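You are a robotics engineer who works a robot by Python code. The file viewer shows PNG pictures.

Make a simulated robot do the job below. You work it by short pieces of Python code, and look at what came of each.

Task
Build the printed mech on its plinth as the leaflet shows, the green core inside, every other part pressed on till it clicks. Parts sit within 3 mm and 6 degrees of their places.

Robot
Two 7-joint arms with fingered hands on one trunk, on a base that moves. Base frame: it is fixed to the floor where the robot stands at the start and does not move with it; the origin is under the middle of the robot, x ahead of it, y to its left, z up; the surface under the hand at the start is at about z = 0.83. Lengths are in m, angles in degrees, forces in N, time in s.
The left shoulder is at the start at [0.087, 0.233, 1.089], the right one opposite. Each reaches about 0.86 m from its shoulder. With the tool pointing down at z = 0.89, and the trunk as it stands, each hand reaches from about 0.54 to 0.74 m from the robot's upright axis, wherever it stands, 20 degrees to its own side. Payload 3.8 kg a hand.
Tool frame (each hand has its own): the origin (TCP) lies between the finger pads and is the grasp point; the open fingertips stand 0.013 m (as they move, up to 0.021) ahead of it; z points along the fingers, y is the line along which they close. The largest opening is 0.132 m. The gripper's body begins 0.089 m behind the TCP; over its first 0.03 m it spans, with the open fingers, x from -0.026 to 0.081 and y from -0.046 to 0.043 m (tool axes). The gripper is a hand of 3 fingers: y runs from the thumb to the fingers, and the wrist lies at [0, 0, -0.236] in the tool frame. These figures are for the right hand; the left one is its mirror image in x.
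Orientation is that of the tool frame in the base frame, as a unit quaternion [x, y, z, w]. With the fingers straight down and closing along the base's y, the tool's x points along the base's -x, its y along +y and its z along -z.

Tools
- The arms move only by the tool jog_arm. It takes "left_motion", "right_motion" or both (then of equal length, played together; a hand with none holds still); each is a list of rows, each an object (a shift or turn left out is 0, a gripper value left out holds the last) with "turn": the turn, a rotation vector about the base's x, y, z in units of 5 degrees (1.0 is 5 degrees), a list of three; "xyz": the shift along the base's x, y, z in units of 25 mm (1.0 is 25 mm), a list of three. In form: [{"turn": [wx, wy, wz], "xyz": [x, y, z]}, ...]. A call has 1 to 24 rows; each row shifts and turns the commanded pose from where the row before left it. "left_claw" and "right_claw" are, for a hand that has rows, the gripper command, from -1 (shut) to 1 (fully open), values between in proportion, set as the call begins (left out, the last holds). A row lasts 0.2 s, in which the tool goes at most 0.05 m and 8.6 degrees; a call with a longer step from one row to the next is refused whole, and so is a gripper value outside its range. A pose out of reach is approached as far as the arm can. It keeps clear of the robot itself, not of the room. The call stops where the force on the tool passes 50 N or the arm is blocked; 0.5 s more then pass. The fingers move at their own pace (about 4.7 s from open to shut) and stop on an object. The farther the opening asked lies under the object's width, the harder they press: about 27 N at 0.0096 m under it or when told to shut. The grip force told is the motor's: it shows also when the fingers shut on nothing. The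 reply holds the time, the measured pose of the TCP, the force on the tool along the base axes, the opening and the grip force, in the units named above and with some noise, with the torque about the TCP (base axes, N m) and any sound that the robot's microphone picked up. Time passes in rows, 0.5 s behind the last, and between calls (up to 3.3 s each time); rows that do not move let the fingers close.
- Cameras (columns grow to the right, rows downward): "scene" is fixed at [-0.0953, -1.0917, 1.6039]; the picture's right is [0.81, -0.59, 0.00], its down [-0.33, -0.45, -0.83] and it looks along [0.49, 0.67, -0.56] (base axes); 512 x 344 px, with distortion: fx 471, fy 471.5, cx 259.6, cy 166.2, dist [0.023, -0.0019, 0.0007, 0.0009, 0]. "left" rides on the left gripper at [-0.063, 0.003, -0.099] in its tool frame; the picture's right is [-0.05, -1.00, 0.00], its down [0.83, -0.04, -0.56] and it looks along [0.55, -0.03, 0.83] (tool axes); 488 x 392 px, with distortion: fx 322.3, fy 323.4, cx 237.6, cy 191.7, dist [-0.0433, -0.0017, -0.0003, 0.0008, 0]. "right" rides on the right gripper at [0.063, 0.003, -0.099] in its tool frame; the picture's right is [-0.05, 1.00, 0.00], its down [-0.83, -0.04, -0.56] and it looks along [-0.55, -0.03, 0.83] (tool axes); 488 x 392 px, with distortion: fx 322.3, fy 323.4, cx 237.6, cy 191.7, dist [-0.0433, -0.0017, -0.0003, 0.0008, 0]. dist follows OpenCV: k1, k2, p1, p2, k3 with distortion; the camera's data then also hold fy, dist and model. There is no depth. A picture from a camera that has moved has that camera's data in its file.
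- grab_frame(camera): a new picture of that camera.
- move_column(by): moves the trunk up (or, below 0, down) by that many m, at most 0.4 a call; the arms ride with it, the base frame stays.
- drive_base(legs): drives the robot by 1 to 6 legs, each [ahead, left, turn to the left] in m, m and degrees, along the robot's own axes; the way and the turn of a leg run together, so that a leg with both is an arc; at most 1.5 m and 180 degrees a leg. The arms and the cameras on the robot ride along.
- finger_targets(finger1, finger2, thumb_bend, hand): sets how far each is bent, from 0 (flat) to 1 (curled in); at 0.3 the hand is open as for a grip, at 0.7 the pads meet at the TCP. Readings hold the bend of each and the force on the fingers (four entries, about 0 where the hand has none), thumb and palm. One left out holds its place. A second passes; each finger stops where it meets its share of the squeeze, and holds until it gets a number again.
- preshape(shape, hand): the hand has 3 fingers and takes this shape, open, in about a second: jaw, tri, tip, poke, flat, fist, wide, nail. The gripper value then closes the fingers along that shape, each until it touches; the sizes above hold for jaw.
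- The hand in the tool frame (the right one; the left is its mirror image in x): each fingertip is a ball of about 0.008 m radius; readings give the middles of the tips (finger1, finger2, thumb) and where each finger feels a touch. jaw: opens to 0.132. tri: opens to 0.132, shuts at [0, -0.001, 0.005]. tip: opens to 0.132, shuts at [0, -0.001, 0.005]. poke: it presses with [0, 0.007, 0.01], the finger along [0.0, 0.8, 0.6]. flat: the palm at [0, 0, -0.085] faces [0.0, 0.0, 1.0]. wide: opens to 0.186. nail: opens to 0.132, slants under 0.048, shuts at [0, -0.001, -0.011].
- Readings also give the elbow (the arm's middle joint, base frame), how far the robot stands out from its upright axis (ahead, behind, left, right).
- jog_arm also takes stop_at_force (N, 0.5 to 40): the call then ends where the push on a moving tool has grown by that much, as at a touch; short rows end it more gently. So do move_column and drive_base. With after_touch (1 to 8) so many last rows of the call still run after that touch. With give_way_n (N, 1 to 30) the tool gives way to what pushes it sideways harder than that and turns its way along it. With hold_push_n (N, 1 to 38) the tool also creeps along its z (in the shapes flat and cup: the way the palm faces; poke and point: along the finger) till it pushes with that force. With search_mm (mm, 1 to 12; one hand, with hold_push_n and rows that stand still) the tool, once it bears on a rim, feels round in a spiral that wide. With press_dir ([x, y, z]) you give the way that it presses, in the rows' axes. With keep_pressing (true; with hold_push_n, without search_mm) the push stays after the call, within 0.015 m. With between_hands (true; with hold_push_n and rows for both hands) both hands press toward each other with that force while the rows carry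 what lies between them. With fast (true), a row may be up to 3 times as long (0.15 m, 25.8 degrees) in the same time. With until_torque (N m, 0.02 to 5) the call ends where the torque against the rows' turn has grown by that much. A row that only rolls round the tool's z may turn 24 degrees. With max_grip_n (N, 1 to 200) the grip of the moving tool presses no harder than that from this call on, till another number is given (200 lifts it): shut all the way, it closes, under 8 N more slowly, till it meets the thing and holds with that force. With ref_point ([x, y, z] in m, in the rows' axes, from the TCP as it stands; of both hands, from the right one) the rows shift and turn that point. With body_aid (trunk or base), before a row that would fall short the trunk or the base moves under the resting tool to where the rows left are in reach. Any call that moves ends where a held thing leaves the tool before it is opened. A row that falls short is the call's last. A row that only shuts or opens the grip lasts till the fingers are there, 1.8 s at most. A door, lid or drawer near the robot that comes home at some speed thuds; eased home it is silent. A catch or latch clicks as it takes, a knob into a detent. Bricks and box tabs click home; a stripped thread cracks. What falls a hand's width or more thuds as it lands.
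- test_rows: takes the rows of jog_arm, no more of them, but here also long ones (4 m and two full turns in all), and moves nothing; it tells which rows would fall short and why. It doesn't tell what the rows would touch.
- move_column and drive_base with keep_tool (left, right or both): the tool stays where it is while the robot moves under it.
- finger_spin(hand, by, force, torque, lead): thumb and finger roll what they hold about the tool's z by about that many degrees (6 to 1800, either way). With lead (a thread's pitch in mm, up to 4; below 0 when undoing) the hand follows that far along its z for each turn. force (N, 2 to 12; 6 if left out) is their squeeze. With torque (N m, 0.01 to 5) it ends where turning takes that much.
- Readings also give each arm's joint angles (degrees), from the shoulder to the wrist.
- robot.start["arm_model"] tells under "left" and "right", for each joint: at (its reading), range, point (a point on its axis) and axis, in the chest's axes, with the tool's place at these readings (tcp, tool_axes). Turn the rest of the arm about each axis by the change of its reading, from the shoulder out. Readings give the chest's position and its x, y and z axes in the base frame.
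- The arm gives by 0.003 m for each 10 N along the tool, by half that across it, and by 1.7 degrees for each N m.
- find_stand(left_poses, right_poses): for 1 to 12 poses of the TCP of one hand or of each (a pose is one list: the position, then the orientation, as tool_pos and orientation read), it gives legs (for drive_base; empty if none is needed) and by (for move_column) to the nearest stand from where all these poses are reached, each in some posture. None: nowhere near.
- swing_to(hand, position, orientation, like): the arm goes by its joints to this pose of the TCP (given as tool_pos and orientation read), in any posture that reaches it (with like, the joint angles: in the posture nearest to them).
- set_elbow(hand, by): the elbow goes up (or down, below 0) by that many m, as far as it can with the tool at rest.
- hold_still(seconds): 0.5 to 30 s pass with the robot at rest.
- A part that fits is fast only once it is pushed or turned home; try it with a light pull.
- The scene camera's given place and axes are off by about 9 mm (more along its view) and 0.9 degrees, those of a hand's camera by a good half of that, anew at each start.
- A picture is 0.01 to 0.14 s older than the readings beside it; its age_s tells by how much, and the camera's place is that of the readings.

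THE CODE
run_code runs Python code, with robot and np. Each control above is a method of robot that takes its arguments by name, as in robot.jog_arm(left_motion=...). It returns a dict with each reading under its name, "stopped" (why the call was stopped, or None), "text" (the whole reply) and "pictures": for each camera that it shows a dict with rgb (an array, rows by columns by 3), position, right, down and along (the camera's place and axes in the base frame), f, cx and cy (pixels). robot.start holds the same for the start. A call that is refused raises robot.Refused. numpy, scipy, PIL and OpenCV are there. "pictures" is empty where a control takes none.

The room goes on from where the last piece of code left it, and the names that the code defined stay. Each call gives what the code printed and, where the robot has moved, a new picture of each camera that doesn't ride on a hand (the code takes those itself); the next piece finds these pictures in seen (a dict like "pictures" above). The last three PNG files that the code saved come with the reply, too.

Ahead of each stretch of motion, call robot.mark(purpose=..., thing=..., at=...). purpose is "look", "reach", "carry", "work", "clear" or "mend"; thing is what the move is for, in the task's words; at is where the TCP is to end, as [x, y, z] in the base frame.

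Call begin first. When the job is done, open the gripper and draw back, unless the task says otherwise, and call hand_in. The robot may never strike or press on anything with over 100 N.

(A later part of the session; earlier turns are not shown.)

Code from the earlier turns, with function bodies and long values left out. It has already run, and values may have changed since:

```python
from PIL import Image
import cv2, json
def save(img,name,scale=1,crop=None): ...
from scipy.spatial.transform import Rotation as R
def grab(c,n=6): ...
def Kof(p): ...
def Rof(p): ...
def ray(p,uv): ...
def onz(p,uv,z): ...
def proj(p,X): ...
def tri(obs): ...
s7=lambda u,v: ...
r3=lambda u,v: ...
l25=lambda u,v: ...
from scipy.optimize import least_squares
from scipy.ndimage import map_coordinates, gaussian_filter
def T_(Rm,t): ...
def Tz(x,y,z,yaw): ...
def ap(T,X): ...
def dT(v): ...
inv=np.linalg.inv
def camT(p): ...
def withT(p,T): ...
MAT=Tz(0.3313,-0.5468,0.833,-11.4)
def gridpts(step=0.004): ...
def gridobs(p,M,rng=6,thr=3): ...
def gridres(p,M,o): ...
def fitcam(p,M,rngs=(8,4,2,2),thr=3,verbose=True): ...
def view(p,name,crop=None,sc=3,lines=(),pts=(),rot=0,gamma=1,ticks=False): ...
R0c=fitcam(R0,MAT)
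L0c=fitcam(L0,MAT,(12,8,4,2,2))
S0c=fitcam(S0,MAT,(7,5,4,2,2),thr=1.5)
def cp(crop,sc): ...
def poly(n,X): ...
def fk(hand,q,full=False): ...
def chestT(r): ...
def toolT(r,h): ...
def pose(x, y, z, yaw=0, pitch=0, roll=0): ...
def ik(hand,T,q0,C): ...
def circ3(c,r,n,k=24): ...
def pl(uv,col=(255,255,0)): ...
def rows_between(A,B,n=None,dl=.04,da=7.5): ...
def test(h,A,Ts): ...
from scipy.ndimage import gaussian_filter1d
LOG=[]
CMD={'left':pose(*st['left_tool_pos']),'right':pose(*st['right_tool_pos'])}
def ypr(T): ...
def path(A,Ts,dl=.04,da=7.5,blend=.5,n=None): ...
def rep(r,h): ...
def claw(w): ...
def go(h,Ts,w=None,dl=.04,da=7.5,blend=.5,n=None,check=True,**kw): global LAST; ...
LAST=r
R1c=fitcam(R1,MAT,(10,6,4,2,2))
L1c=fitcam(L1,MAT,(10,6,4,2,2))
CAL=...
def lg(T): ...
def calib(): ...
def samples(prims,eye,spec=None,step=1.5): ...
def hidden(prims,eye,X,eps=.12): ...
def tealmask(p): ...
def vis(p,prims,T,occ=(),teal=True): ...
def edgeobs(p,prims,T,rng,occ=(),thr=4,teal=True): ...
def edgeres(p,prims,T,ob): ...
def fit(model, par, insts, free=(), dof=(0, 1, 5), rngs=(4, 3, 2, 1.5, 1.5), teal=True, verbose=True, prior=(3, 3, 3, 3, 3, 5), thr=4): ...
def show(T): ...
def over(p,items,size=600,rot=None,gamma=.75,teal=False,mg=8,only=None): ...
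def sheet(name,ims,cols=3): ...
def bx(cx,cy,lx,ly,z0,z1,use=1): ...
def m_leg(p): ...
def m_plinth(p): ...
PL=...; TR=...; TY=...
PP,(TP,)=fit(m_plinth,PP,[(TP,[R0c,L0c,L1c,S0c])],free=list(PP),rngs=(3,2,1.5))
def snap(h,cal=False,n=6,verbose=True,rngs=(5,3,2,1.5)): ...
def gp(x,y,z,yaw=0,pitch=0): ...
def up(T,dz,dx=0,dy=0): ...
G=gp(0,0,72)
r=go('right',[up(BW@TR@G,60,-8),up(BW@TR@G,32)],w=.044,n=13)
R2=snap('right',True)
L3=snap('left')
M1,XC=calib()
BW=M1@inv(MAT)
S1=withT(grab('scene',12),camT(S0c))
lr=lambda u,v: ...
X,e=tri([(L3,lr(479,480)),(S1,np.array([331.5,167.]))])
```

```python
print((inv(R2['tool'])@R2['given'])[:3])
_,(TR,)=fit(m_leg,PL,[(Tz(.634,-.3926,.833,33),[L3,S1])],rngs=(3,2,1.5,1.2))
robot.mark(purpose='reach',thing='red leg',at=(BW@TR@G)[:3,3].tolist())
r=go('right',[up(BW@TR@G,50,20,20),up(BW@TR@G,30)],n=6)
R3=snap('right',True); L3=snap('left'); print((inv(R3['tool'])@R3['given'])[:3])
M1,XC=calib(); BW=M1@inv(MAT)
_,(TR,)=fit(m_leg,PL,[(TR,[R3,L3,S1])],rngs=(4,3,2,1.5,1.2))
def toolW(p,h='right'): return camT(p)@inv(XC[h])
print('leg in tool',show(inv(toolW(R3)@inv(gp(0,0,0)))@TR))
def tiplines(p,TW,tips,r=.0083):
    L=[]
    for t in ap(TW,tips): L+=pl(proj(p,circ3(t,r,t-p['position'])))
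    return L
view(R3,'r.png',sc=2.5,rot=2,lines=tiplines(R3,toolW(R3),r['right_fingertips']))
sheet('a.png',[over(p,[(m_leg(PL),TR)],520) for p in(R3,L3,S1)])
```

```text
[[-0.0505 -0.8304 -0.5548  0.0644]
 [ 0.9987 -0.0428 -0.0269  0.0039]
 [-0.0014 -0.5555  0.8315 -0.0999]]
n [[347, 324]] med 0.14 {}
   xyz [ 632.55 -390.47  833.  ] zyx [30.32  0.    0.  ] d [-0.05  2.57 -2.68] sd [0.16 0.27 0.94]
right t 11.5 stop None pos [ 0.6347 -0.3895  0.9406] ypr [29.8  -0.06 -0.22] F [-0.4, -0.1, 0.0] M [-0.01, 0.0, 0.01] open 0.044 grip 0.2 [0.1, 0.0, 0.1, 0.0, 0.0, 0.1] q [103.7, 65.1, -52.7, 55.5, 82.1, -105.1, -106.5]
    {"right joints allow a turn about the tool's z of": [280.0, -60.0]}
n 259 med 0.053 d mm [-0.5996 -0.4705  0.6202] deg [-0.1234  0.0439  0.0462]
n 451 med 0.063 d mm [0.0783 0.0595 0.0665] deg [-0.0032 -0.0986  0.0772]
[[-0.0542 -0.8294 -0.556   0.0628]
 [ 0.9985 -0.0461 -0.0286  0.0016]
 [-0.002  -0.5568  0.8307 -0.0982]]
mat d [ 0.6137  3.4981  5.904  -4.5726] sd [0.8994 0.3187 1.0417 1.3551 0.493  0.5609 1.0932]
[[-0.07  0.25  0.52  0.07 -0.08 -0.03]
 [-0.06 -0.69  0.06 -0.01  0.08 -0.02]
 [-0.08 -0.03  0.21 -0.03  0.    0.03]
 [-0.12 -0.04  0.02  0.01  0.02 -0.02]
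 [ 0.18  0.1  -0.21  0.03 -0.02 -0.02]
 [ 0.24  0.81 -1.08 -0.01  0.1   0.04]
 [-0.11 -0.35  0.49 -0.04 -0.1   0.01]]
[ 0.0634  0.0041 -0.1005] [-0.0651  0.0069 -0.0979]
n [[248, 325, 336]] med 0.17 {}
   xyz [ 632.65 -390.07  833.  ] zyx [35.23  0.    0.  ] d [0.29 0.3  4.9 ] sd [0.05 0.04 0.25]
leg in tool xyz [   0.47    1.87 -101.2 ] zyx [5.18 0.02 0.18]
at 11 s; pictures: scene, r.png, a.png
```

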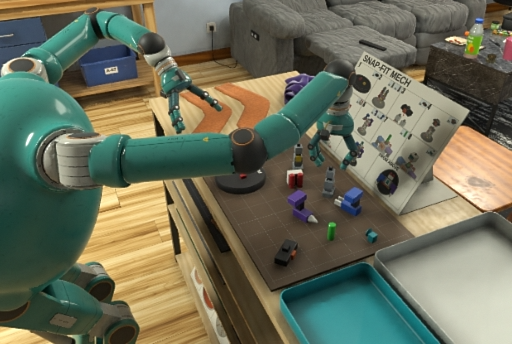

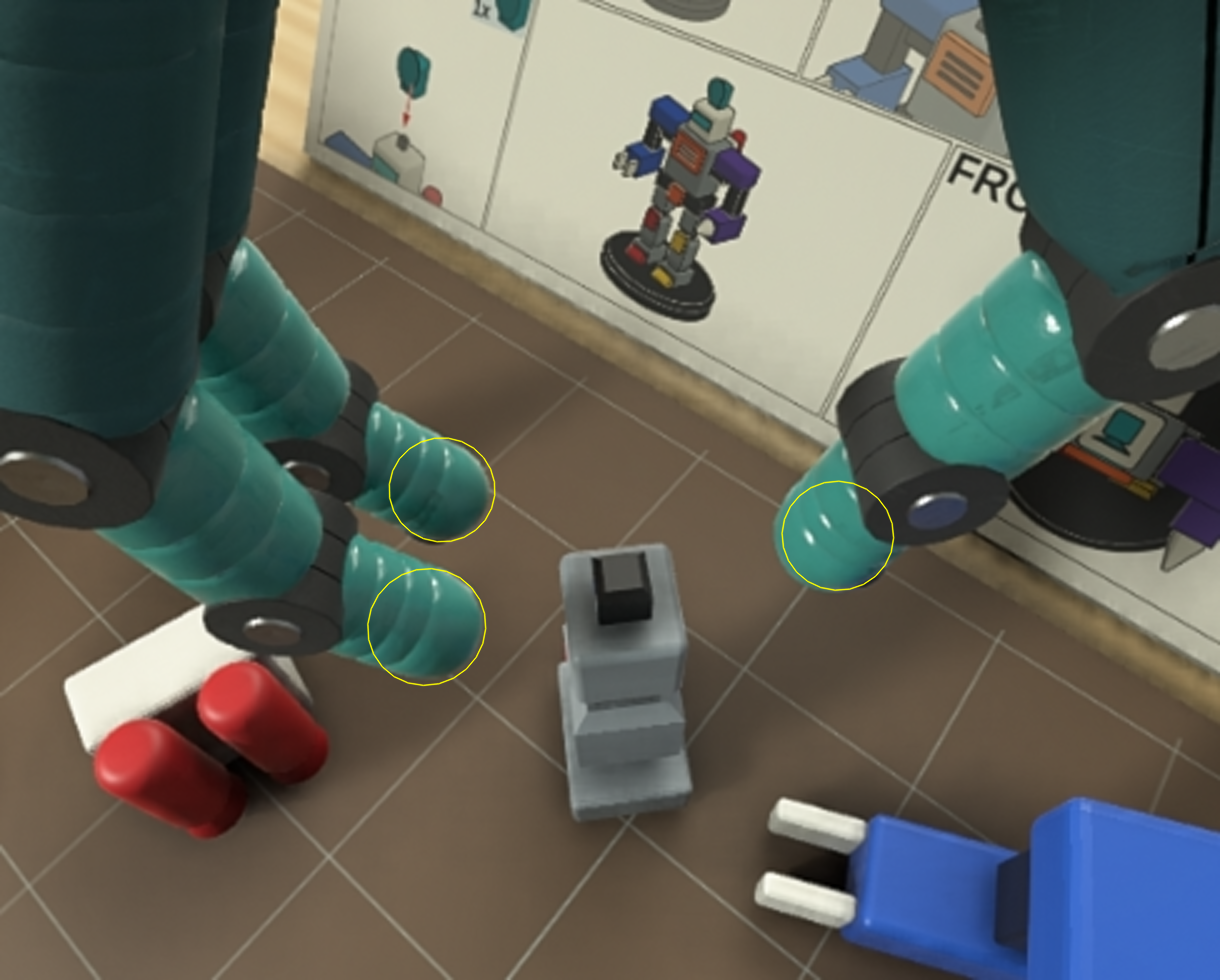

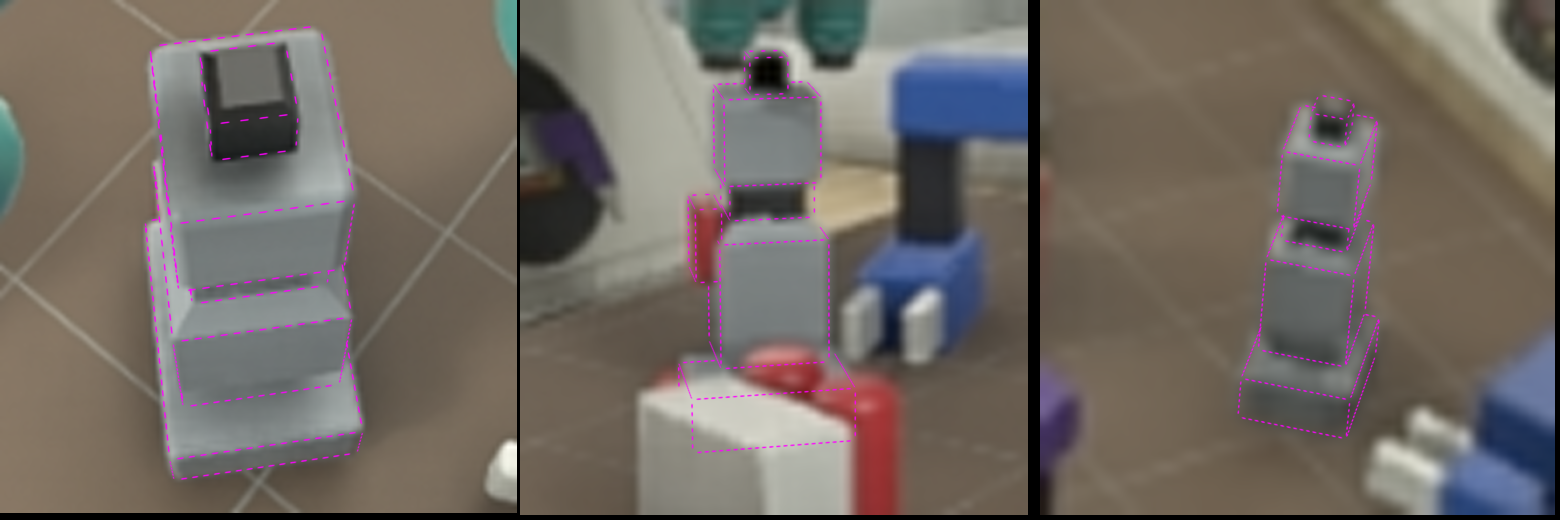

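```python
def rel(p,TW,h='right'): return CMD[h]@inv(toolW(p,h))@TW
def grip(h,w,n=1,**kw):
    global LAST
    r=robot.jog_arm(**{h+'_motion':[{}]*n,h+'_claw':claw(w)},**kw); LAST=r; LOG.append(r['text']); rep(r,h); print(r[h+'_fingertips']); return r
def intool(p,T,h='right'): return inv(toolW(p,h)@inv(gp(0,0,0)))@T
G=gp(0,0,73)
r=go('right',[rel(R3,TR@G)],w=.032,n=4)
r=grip('right',0)
R4=snap('right'); L4=snap('left'); print((inv(R4['tool'])@R4['given'])[:3])
_,(TRh,)=fit(m_leg,PL,[(TR,[R4,L4])],dof=range(6),rngs=(4,3,2,1.5,1.2),prior=(3,3,.5,2,2,5))
print('leg in tool',show(intool(R4,TRh)))
view(R4,'r.png',sc=2.5,rot=2,lines=tiplines(R4,toolW(R4),r['right_fingertips']))
sheet('a.png',[over(p,[(m_leg(PL),TRh)],620) for p in(R4,L4)])
```

```text
right t 12.6 stop None pos [ 0.6345 -0.3856  0.9117] ypr [35.28 -0.26  0.32] F [-1.1, 0.5, 1.0] M [0.04, -0.01, 0.01] open 0.032 grip 0.0 [0.1, 0.0, 0.1, 0.1, 0.0, 0.0] q [100.8, 64.4, -52.5, 56.4, 82.1, -102.8, -111.2]
    {"right joints allow a turn about the tool's z of": [280.0, -60.0]}
right t 14.0 stop None pos [ 0.6346 -0.3855  0.9118] ypr [35.28 -0.26  0.32] F [0.3, -0.1, -0.4] M [0.03, 0.0, -0.03] open 0.0139 grip 26.6 [12.8, 12.1, 0.1, 0.0, 25.9, 0.0] q [100.8, 64.4, -52.5, 56.4, 82.1, -102.7, -111.2]
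    {'left_mean force': [-0.24, -0.01, 0.06], 'right_mean force': [0.19, -0.15, -0.26], 'right_touch': [[0.0108, 0.009, 0.005], [-0.0081, 0.0098, 0.0048], [-0.0002, -0.0104, 0.004]], "right joints allow a turn about the tool's z of": [280.0, -60.0]}
[[0.0118, 0.014, 0.0049], [-0.0121, 0.0137, 0.0054], [-0.0004, -0.0161, 0.0027]]
n 213 med 0.049 d mm [-0.8657  0.6532 -0.0584] deg [-0.0953 -0.0433  0.0498]
n 453 med 0.058 d mm [ 0.062  -0.179  -0.0614] deg [-0.0898 -0.0896 -0.0391]
[[-0.0527 -0.8303 -0.5548  0.0628]
 [ 0.9986 -0.0435 -0.0298  0.0029]
 [ 0.0007 -0.5556  0.8315 -0.0998]]
n [[194, 222]] med 0.24 {}
   xyz [ 632.94 -390.88  834.12] zyx [38.73 -0.23 -1.91] d [-0.23 -0.83  1.12 -1.9  -0.29  3.5 ] sd [0.1  0.11 0.18 0.09 0.13 0.35]
leg in tool xyz [ -2.13  -2.42 -72.28] zyx [ 3.26 -0.37 -2.23]
at 14 s; pictures: scene, r.png, a.png
```

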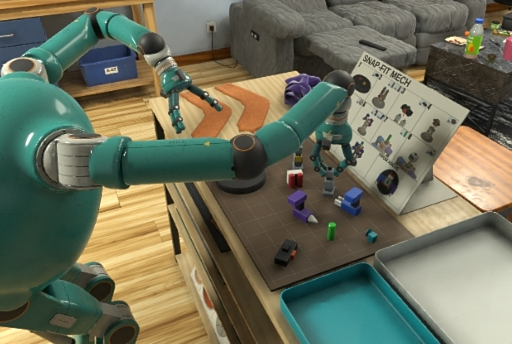

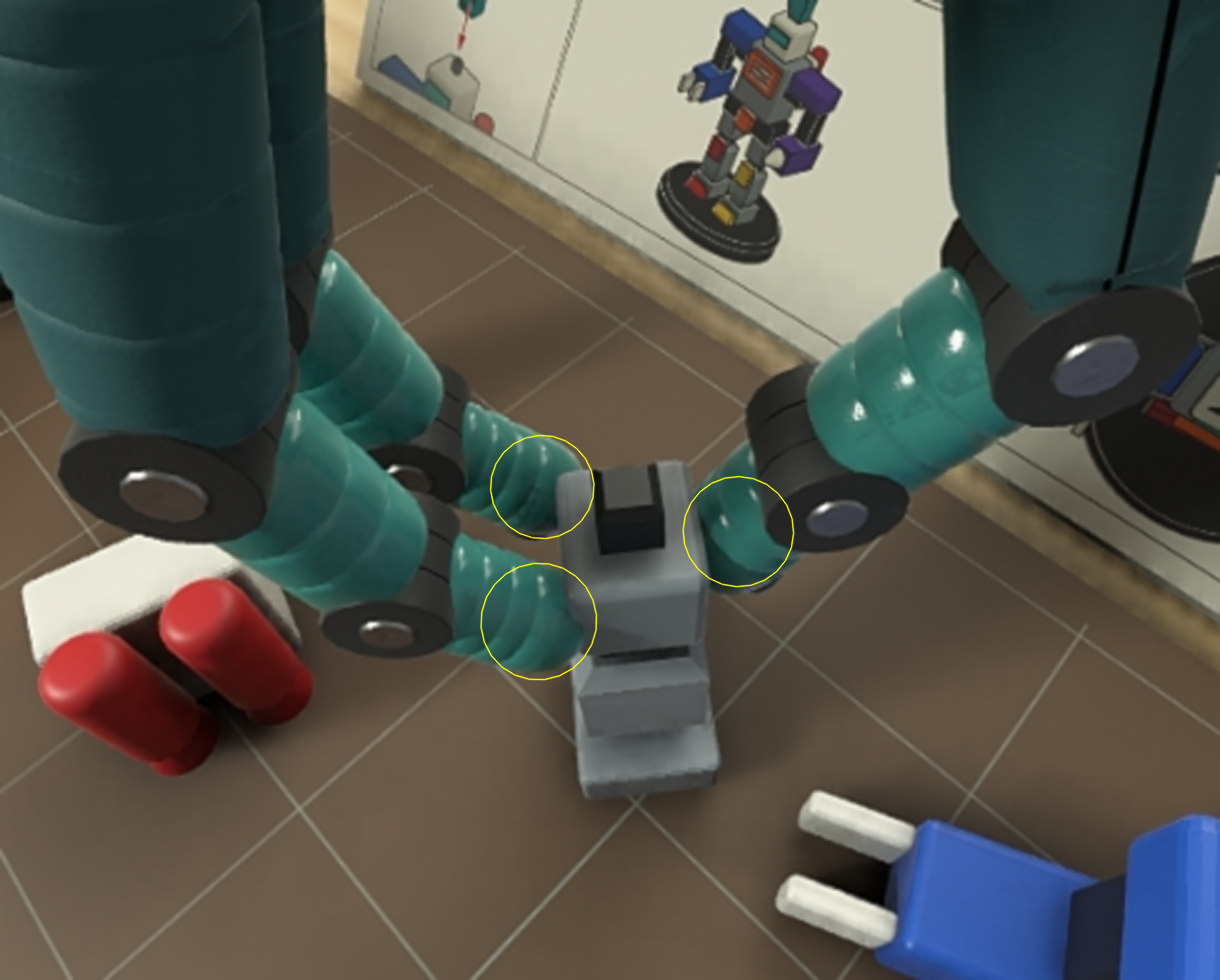

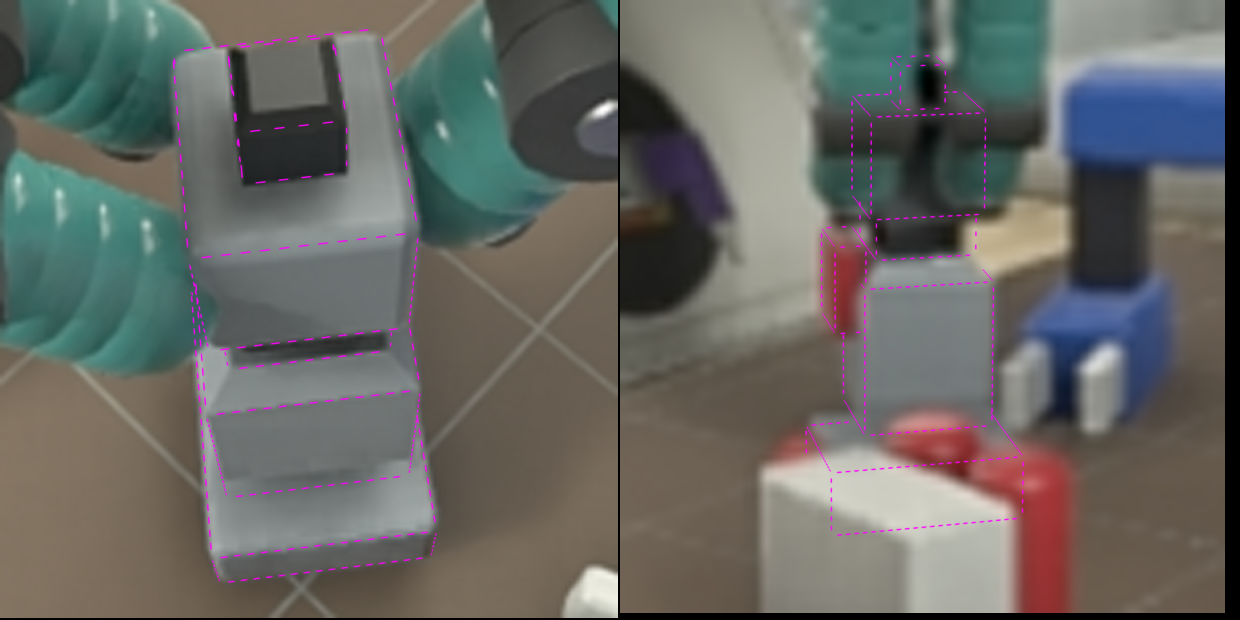

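```python
def mm(x,y,z,yaw=0): return Tz(x/1000,y/1000,z/1000,yaw)
H=inv(TRh)@toolW(R4)   # tool in part frame
GOAL=TP@mm(0,-22,18)
robot.mark(purpose='carry',thing='red leg',at=(BW@GOAL@H)[:3,3].tolist())
r=go('right',[up(CMD['right'],66),up(BW@GOAL@H,48),up(BW@GOAL@H,15)],dl=.03)
def look(model,par,Tguess=None,h='right',occ=(),others=(),cal=False,prior=(3,3,1,2,2,3),teal=True,size=700,rngs=(4,3,2,1.5,1.2),use=(0,1)):
    global PR,PLf,Th,H
    o='left' if h=='right' else 'right'
    PR=snap(h,cal); PLf=snap(o)
    T0=toolW(PR,h)@inv(H) if Tguess is None else Tguess
    _,(Th,)=fit(model,par,[(T0,[[PR,PLf][i] for i in use],occ)],dof=range(6),rngs=rngs,prior=prior,teal=teal)
    H=inv(Th)@toolW(PR,h)
    print('in tool',show(intool(PR,Th,h))); print('vs goal',show(inv(GOAL)@Th))
    sheet('a.png',[over(p,[(model(par),Th)]+list(others)+list(occ),size,only=1+len(others)) for p in(PR,PLf)])
look(m_leg,PL,others=[(m_plinth(PP)[1:],TP)],cal=True)
_,(TP2,)=fit(lambda p:m_plinth(p)[1:],PP,[(TP,[PR,PLf],[(m_leg(PL),Th)])])
view(PR,'r.png',sc=2,rot=2)
```

```text
right t 16.9 stop None pos [ 0.4815 -0.2138  0.9439] ypr [-14.94  -0.62   2.11] F [0.1, 0.1, -0.2] M [0.02, 0.01, 0.0] open 0.014 grip 26.5 [12.6, 11.0, 0.0, 0.0, 24.9, 0.0] q [105.1, 74.7, -57.8, 109.3, 101.6, -98.7, -14.2]
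    {'right_touch': [[0.0116, 0.0093, 0.0054], [-0.0075, 0.0102, 0.0044], [0.0001, -0.0101, 0.0047]], "right joints allow a turn about the tool's z of": [190.0, -160.0]}
n 396 med 0.123 d mm [ 0.1115  0.7594 -0.8212] deg [ 0.0859 -0.0926 -0.1464]
n 419 med 0.063 d mm [ 0.1578 -0.0513 -0.0099] deg [-0.0716 -0.0795 -0.0355]
n [[189, 237]] med 0.25 {}
   xyz [ 475.57 -215.9   866.84] zyx [-11.31   0.22  -0.28] d [-0.16 -0.19  0.12 -0.05 -0.01  0.05] sd [0.07 0.14 0.11 0.11 0.09 0.31]
in tool xyz [ -2.27  -2.62 -72.15] zyx [ 3.31 -0.38 -2.28]
vs goal xyz [-1.75 -0.75 15.84] zyx [ 0.09  0.22 -0.28]
n [[53, 92]] med 0.1 {}
   xyz [ 481.7  -193.83  833.  ] zyx [-11.63   0.     0.  ] d [-0.11  0.1  -0.23] sd [0.12 0.08 0.3 ]
at 17 s; pictures: scene, a.png, r.png
```

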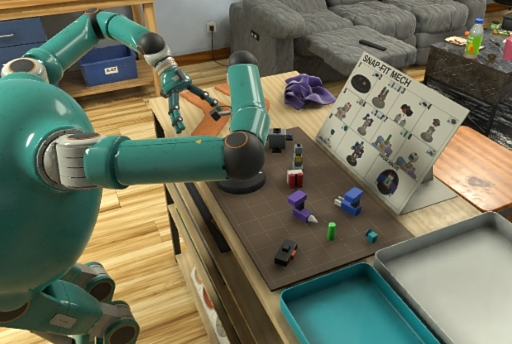

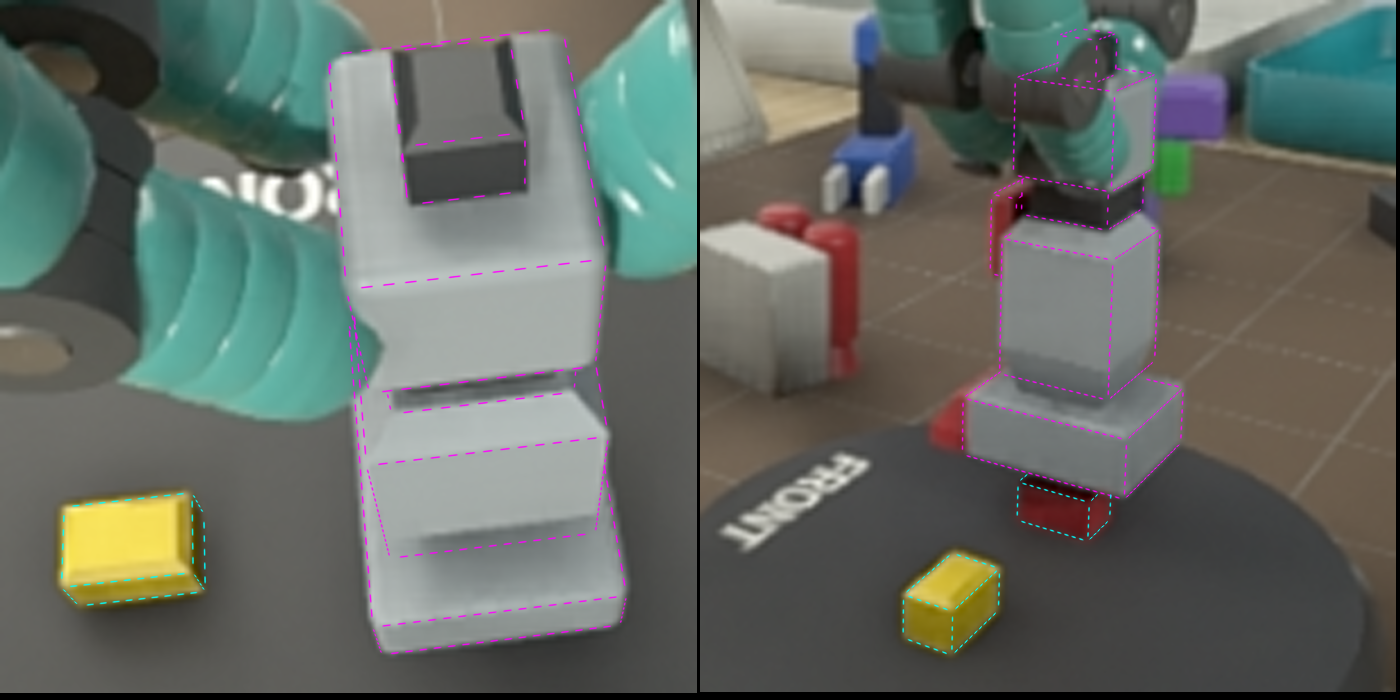

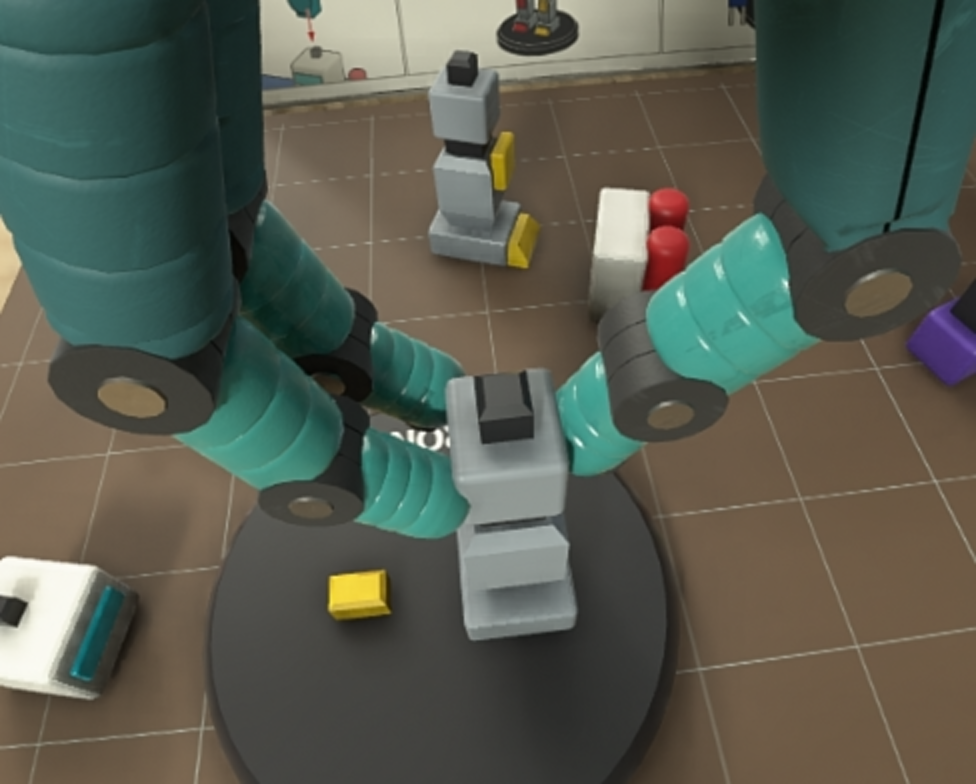

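```python
r=go('right',[rel(PR,up(GOAL@H,10.5))],n=2)
look(m_leg,PL,others=[(m_plinth(PP)[1:],TP)],cal=True)
```

```text
right t 17.6 stop None pos [ 0.4852 -0.2129  0.9385] ypr [-14.82  -0.54   2.36] F [0.2, -0.8, 0.2] M [-0.02, -0.01, 0.0] open 0.014 grip 26.7 [12.7, 10.9, 0.0, 0.0, 24.9, 0.1] q [104.3, 74.5, -57.9, 109.2, 100.9, -97.7, -14.5]
    {'right_touch': [[0.0107, 0.0087, 0.0053], [-0.0081, 0.0099, 0.0046], [-0.0003, -0.0096, 0.0042]], "right joints allow a turn about the tool's z of": [190.0, -160.0]}
n 385 med 0.11 d mm [-0.6043 -0.4152 -0.5873] deg [-0.005   0.0164  0.0541]
n 405 med 0.066 d mm [-0.1332 -0.0735 -0.0392] deg [-0.0881  0.0122  0.0835]
n [[192, 239]] med 0.23 {}
   xyz [ 478.46 -214.76  860.72] zyx [-11.31   0.29   0.07] d [-0.37 -0.11  0.05 -0.08  0.28 -0.01] sd [0.07 0.15 0.11 0.11 0.09 0.34]
in tool xyz [ -2.64  -2.74 -72.09] zyx [ 3.29 -0.1  -2.36]
vs goal xyz [0.85 0.94 9.72] zyx [0.09 0.29 0.07]
at 18 s; pictures: scene, a.png
```

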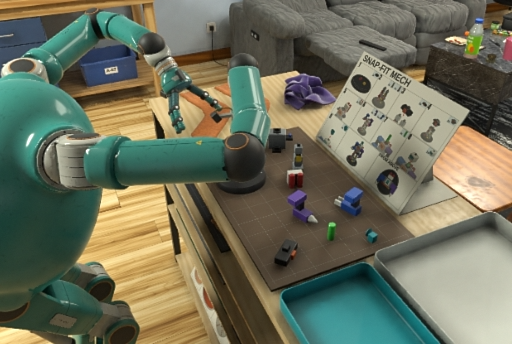

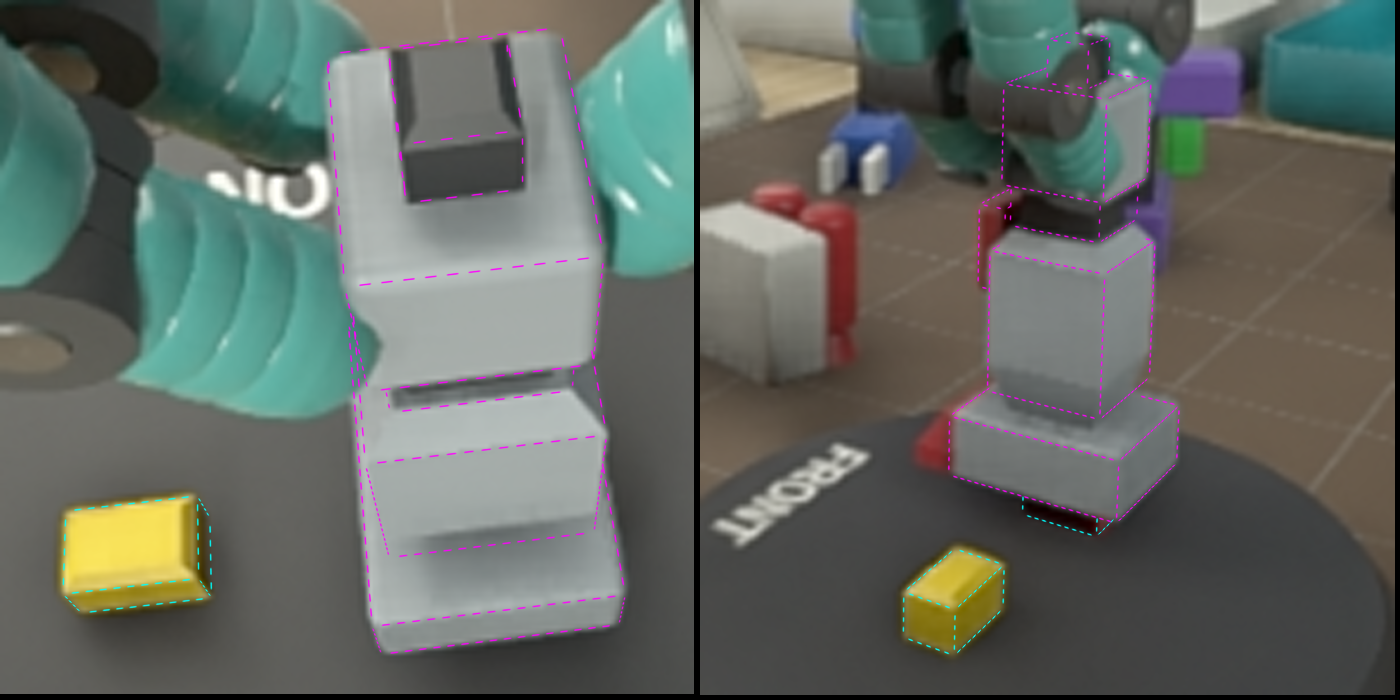

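```python
def toward(z,g=.6,h='right',ga=.6):
    # command that takes the held part to height z over its seat, taking out a share of the side and angle errors
    E=inv(GOAL)@Th; v=lg(E); v[:2]*=(1-g); v[2]=z/1000; v[3:]*=(1-ga)
    return rel(PR,GOAL@dT(v)@H,h)
robot.mark(purpose='work',thing='red leg: press onto the plinth',at=(BW@GOAL@H)[:3,3].tolist())
print(CMD['right'][:3,3])
r=go('right',[toward(9),toward(-1)],n=6,blend=0,stop_at_force=6)
look(m_leg,PL,others=[(m_plinth(PP)[1:],TP)])
```

```text
[ 0.4844 -0.2138  0.9389]
right t 19.2 stop None pos [ 0.4831 -0.2127  0.9298] ypr [-14.82  -0.44   2.49] F [0.0, -1.0, 4.3] M [-0.03, 0.04, 0.0] open 0.0142 grip 26.8 [14.0, 10.8, 0.0, 0.0, 26.5, 0.0] q [103.3, 74.6, -58.1, 109.7, 100.1, -96.7, -14.5]
    {'right_touch': [[0.011, 0.0094, 0.0038], [-0.0078, 0.0098, 0.0059], [0.0004, -0.0102, 0.0033]], "right joints allow a turn about the tool's z of": [190.0, -150.0]}
n 374 med 0.103 d mm [-0.4335  1.1972  0.2944] deg [ 0.0386 -0.0153  0.0075]
n 416 med 0.061 d mm [ 0.061  -0.0743 -0.0017] deg [-0.0884 -0.0796 -0.023 ]
n [[194, 249]] med 0.26 {}
   xyz [ 477.43 -215.11  852.45] zyx [-11.12   0.82  -0.14] d [-0.67 -0.31  0.31 -0.28  0.59  0.17] sd [0.08 0.18 0.12 0.14 0.09 0.32]
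in tool xyz [ -3.29  -3.08 -71.77] zyx [ 3.43  0.49 -2.64]
vs goal xyz [-0.09  0.4   1.45] zyx [ 0.28  0.82 -0.14]
at 19 s; pictures: scene, a.png
```

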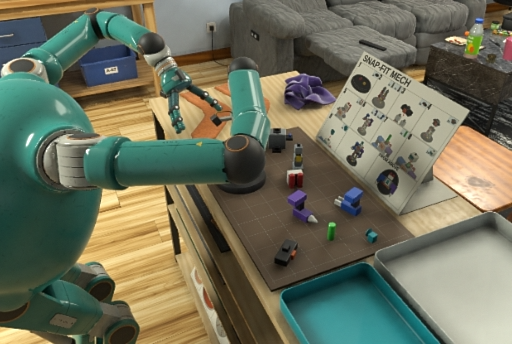

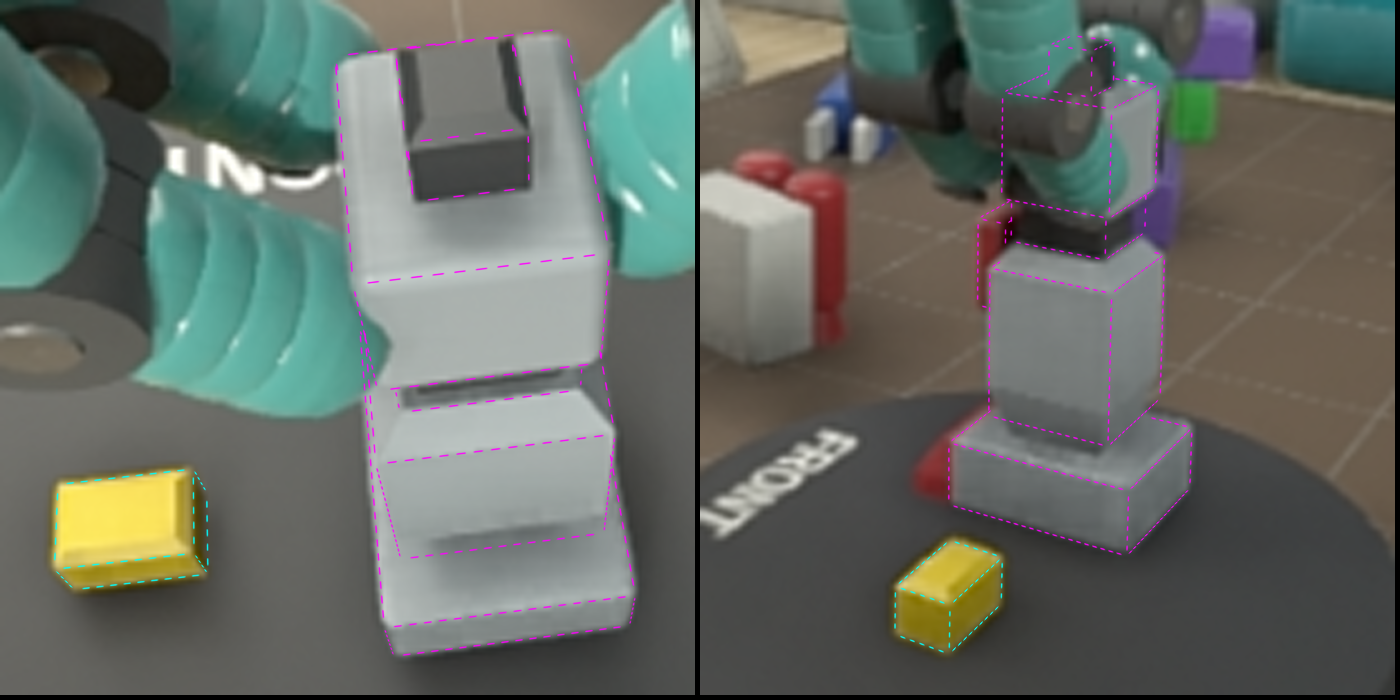

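```python
r=go('right',[up(CMD['right'],-4.5,-.5)],n=4,stop_at_force=16)
look(m_leg,PL,others=[(m_plinth(PP)[1:],TP)])
```

```text
right t 20.3 stop None pos [ 0.4834 -0.213   0.9277] ypr [-14.95  -0.     2.66] F [-0.9, -2.5, 9.6] M [-0.03, 0.04, -0.02] open 0.0146 grip 27.0 [14.7, 11.1, 0.1, 0.1, 29.2, 0.0] q [103.0, 74.9, -58.0, 110.4, 99.7, -96.3, -14.1]
    {'right_touch': [[0.0113, 0.0096, 0.006], [-0.0082, 0.0101, 0.0048], [0.0003, -0.0112, 0.0047]], "right joints allow a turn about the tool's z of": [180.0, -160.0], 'heard': 'snap'}
n 376 med 0.11 d mm [-0.3076  0.4624 -1.2616] deg [ 0.0659 -0.1105 -0.0326]
n 415 med 0.063 d mm [ 0.683  -0.2986  0.1161] deg [-0.0858 -0.0806 -0.0217]
n [[191, 229]] med 0.22 {}
   xyz [ 477.11 -215.51  851.49] zyx [-11.35   0.05  -0.26] d [ 0.44 -0.34  0.32 -0.17 -0.37 -0.08] sd [0.07 0.13 0.12 0.1  0.09 0.31]
in tool xyz [ -2.83  -3.38 -71.43] zyx [ 3.37  0.12 -2.82]
vs goal xyz [-0.32 -0.05  0.49] zyx [ 0.05  0.05 -0.26]
at 20 s; pictures: scene, a.png
```

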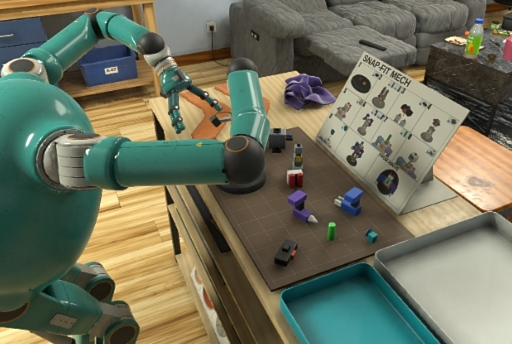

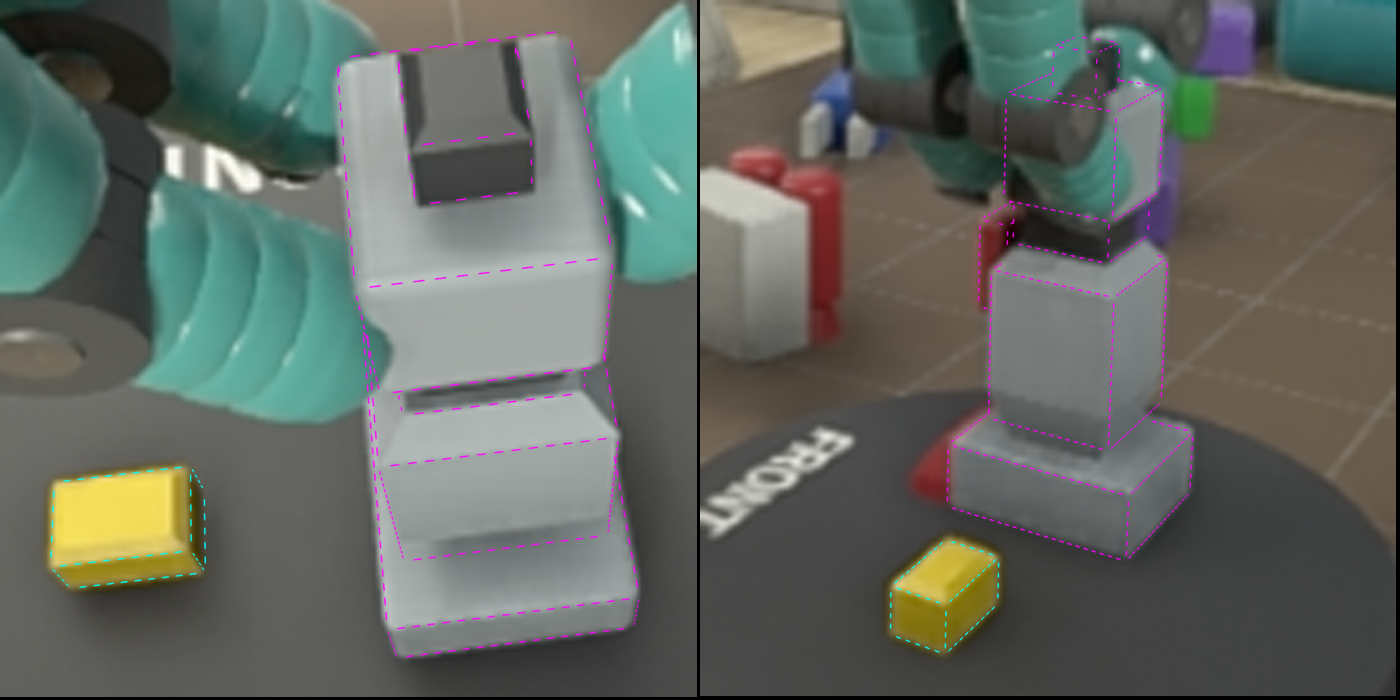

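```python
r=go('right',[up(CMD['right'],5.8)],n=3)
look(m_leg,PL,others=[(m_plinth(PP)[1:],TP)])
```

```text
right t 21.2 stop None pos [ 0.4828 -0.2131  0.9295] ypr [-14.94  -0.21   2.52] F [-0.1, -0.8, -0.7] M [-0.05, 0.03, -0.04] open 0.0145 grip 26.9 [14.3, 11.3, 0.0, 0.0, 27.2, 0.0] q [103.1, 74.8, -57.9, 110.4, 99.9, -96.6, -14.1]
    {'right_touch': [[0.011, 0.0089, 0.0053], [-0.0079, 0.01, 0.0051], [0.0004, -0.0096, 0.0037]], "right joints allow a turn about the tool's z of": [190.0, -160.0]}
n 379 med 0.109 d mm [-0.3381  0.0304  0.0887] deg [-0.0184 -0.0305  0.0037]
n 422 med 0.061 d mm [ 0.7076 -0.267   0.0966] deg [-0.0789 -0.0863 -0.0338]
n [[196, 230]] med 0.24 {}
   xyz [ 477.14 -215.42  851.49] zyx [-11.29   0.04  -0.16] d [ 0.17  0.24 -0.55  0.16 -0.13  0.04] sd [0.07 0.14 0.12 0.11 0.09 0.32]
in tool xyz [ -2.67  -3.16 -71.99] zyx [ 3.42 -0.01 -2.66]
vs goal xyz [-0.31  0.04  0.49] zyx [ 0.11  0.04 -0.16]
at 21 s; pictures: scene, a.png
```

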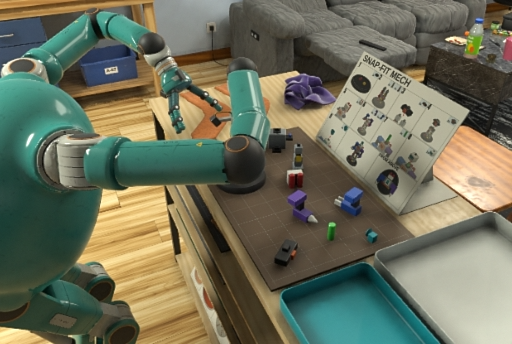

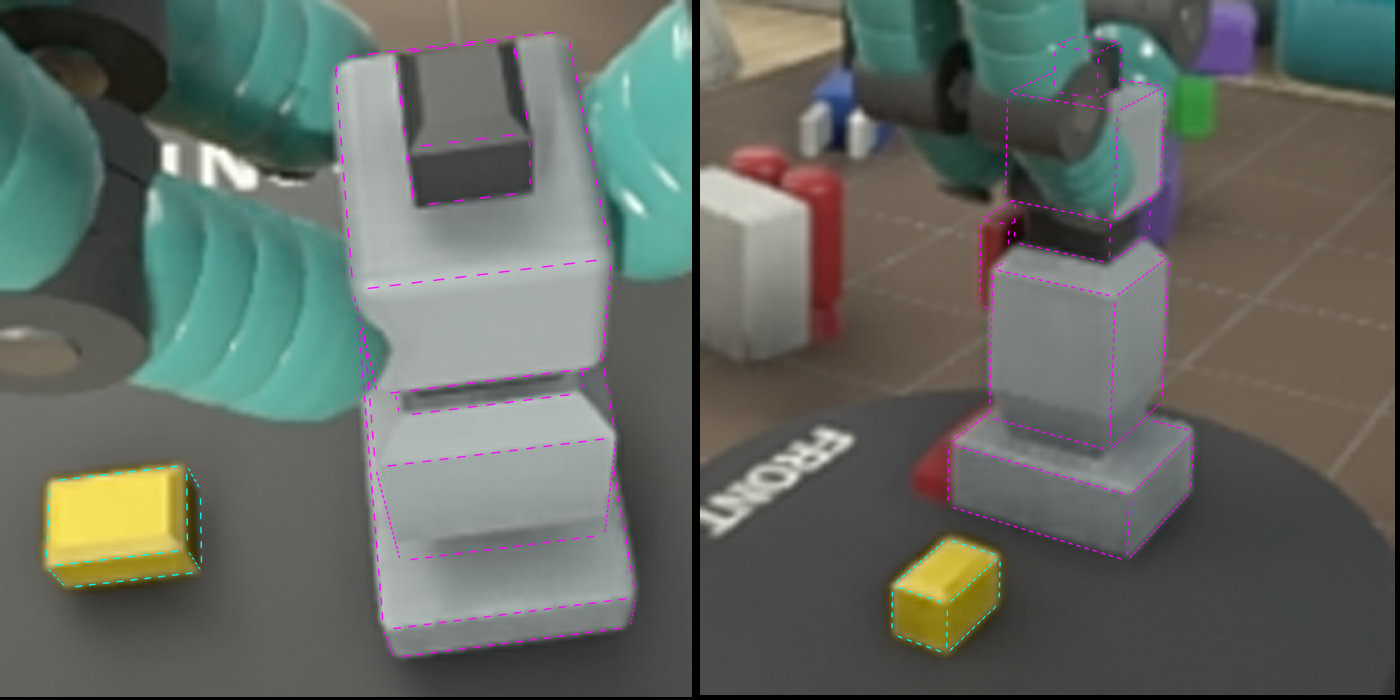

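```python
r=go('right',[up(CMD['right'],1.3)],n=1)
look(m_leg,PL,others=[(m_plinth(PP)[1:],TP)])
TRs=Th.copy()
M1,XC=calib(); BW=M1@inv(MAT)
assert r['right_wrist_force'][2]<-1.2
robot.mark(purpose='clear',thing='red leg',at=up(CMD['right'],45)[:3,3].tolist())
r=grip('right',.04)
G=gp(0,0,73,90)
robot.mark(purpose='reach',thing='yellow leg',at=(BW@TY@G)[:3,3].tolist())
r=go('right',[up(CMD['right'],48),up(BW@TY@G,58),up(BW@TY@G,30)],w=.044,dl=.03)
PR=snap('right',True); PLf=snap('left')
_,(TY,)=fit(m_leg,PL,[(TY,[PR,PLf])])
print('in tool',show(intool(PR,TY)))
sheet('a.png',[over(p,[(m_leg(PL),TY)],620) for p in(PR,PLf)])
```

```text
right t 21.6 stop None pos [ 0.4827 -0.2132  0.9297] ypr [-14.94  -0.33   2.5 ] F [-0.3, 1.3, -4.2] M [-0.03, -0.01, -0.05] open 0.0145 grip 27.1 [14.1, 11.3, 0.0, 0.1, 26.3, 0.0] q [103.1, 74.8, -57.9, 110.3, 99.9, -96.7, -14.1]
    {'right_touch': [[0.011, 0.0085, 0.0048], [-0.0081, 0.0099, 0.0052], [0.0, -0.0097, 0.0036]], "right joints allow a turn about the tool's z of": [190.0, -160.0]}
n 366 med 0.109 d mm [-0.2556 -0.0405  0.1464] deg [-0.0765 -0.0417 -0.0075]
n 416 med 0.059 d mm [ 0.6448 -0.1493  1.2356] deg [-0.0727 -0.0794 -0.0415]
n [[194, 228]] med 0.22 {}
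   xyz [ 477.13 -215.52  851.52] zyx [-11.28   0.02  -0.19] d [ 0.08  0.01 -0.15 -0.01 -0.08  0.01] sd [0.08 0.12 0.12 0.09 0.09 0.33]
in tool xyz [ -2.6   -3.15 -72.14] zyx [ 3.43 -0.09 -2.66]
vs goal xyz [-0.3  -0.06  0.52] zyx [ 0.12  0.02 -0.19]
mat d [ 0.6896  3.3711  5.3186 -5.0389] sd [0.7337 0.266  0.7811 1.0754 0.3392 0.3586 0.8528]
[[-0.22  0.45  0.74  0.05 -0.1  -0.03]
 [-0.03 -0.65  0.28 -0.02  0.07 -0.01]
 [-0.1  -0.02  0.21 -0.02  0.    0.04]
 [-0.1  -0.05  0.02 -0.    0.02 -0.02]
 [ 0.2   0.09 -0.21  0.02 -0.02 -0.02]
 [ 0.22  0.81 -0.87 -0.03  0.08  0.05]
 [-0.09 -0.31  0.71 -0.06 -0.11  0.02]
 [-0.29  0.08 -0.81  0.14  0.08 -0.06]
 [ 0.42 -0.36 -0.05 -0.06 -0.02  0.04]]
[ 0.0634  0.0038 -0.1002] [-0.0654  0.0066 -0.0974]
right t 22.8 stop None pos [ 0.4823 -0.2124  0.9315] ypr [-14.94  -0.1    2.53] F [-0.5, 0.1, -0.1] M [0.02, 0.0, 0.02] open 0.0407 grip 0.0 [0.0, 0.1, 0.0, 0.0, 0.0, 0.1] q [103.3, 74.9, -57.8, 110.3, 100.0, -96.8, -14.1]
    {'left_mean force': [-0.08, -0.05, 0.02], 'right_mean force': [0.14, 0.16, -1.94], "right joints allow a turn about the tool's z of": [190.0, -160.0]}
[[0.0116, 0.0265, 0.0051], [-0.0121, 0.028, 0.0049], [-0.0002, -0.0292, 0.0037]]
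right t 25.1 stop None pos [ 0.6423 -0.2506  0.9411] ypr [-32.63   0.08   0.14] F [-0.6, 0.0, 0.1] M [0.0, 0.0, 0.04] open 0.0445 grip 0.1 [0.1, 0.0, 0.0, 0.1, 0.0, 0.0] q [111.6, 55.9, -63.5, 61.5, 89.2, -101.8, -26.5]
    {"right joints allow a turn about the tool's z of": [200.0, -140.0]}
n 282 med 0.067 d mm [0.5958 0.2792 0.8891] deg [ 0.0891 -0.1074 -0.0851]
n 408 med 0.059 d mm [ 0.8208 -0.2922  1.3479] deg [-0.0842 -0.0972 -0.0176]
n [[276, 357]] med 0.17 {}
   xyz [ 639.96 -251.5   833.  ] zyx [-122.85    0.      0.  ] d [-0.08  0.01 -0.5 ] sd [0.05 0.04 0.25]
in tool xyz [  -0.53    0.5  -102.11] zyx [-90.51  -0.01   0.02]
at 25 s; pictures: scene, a.png
```

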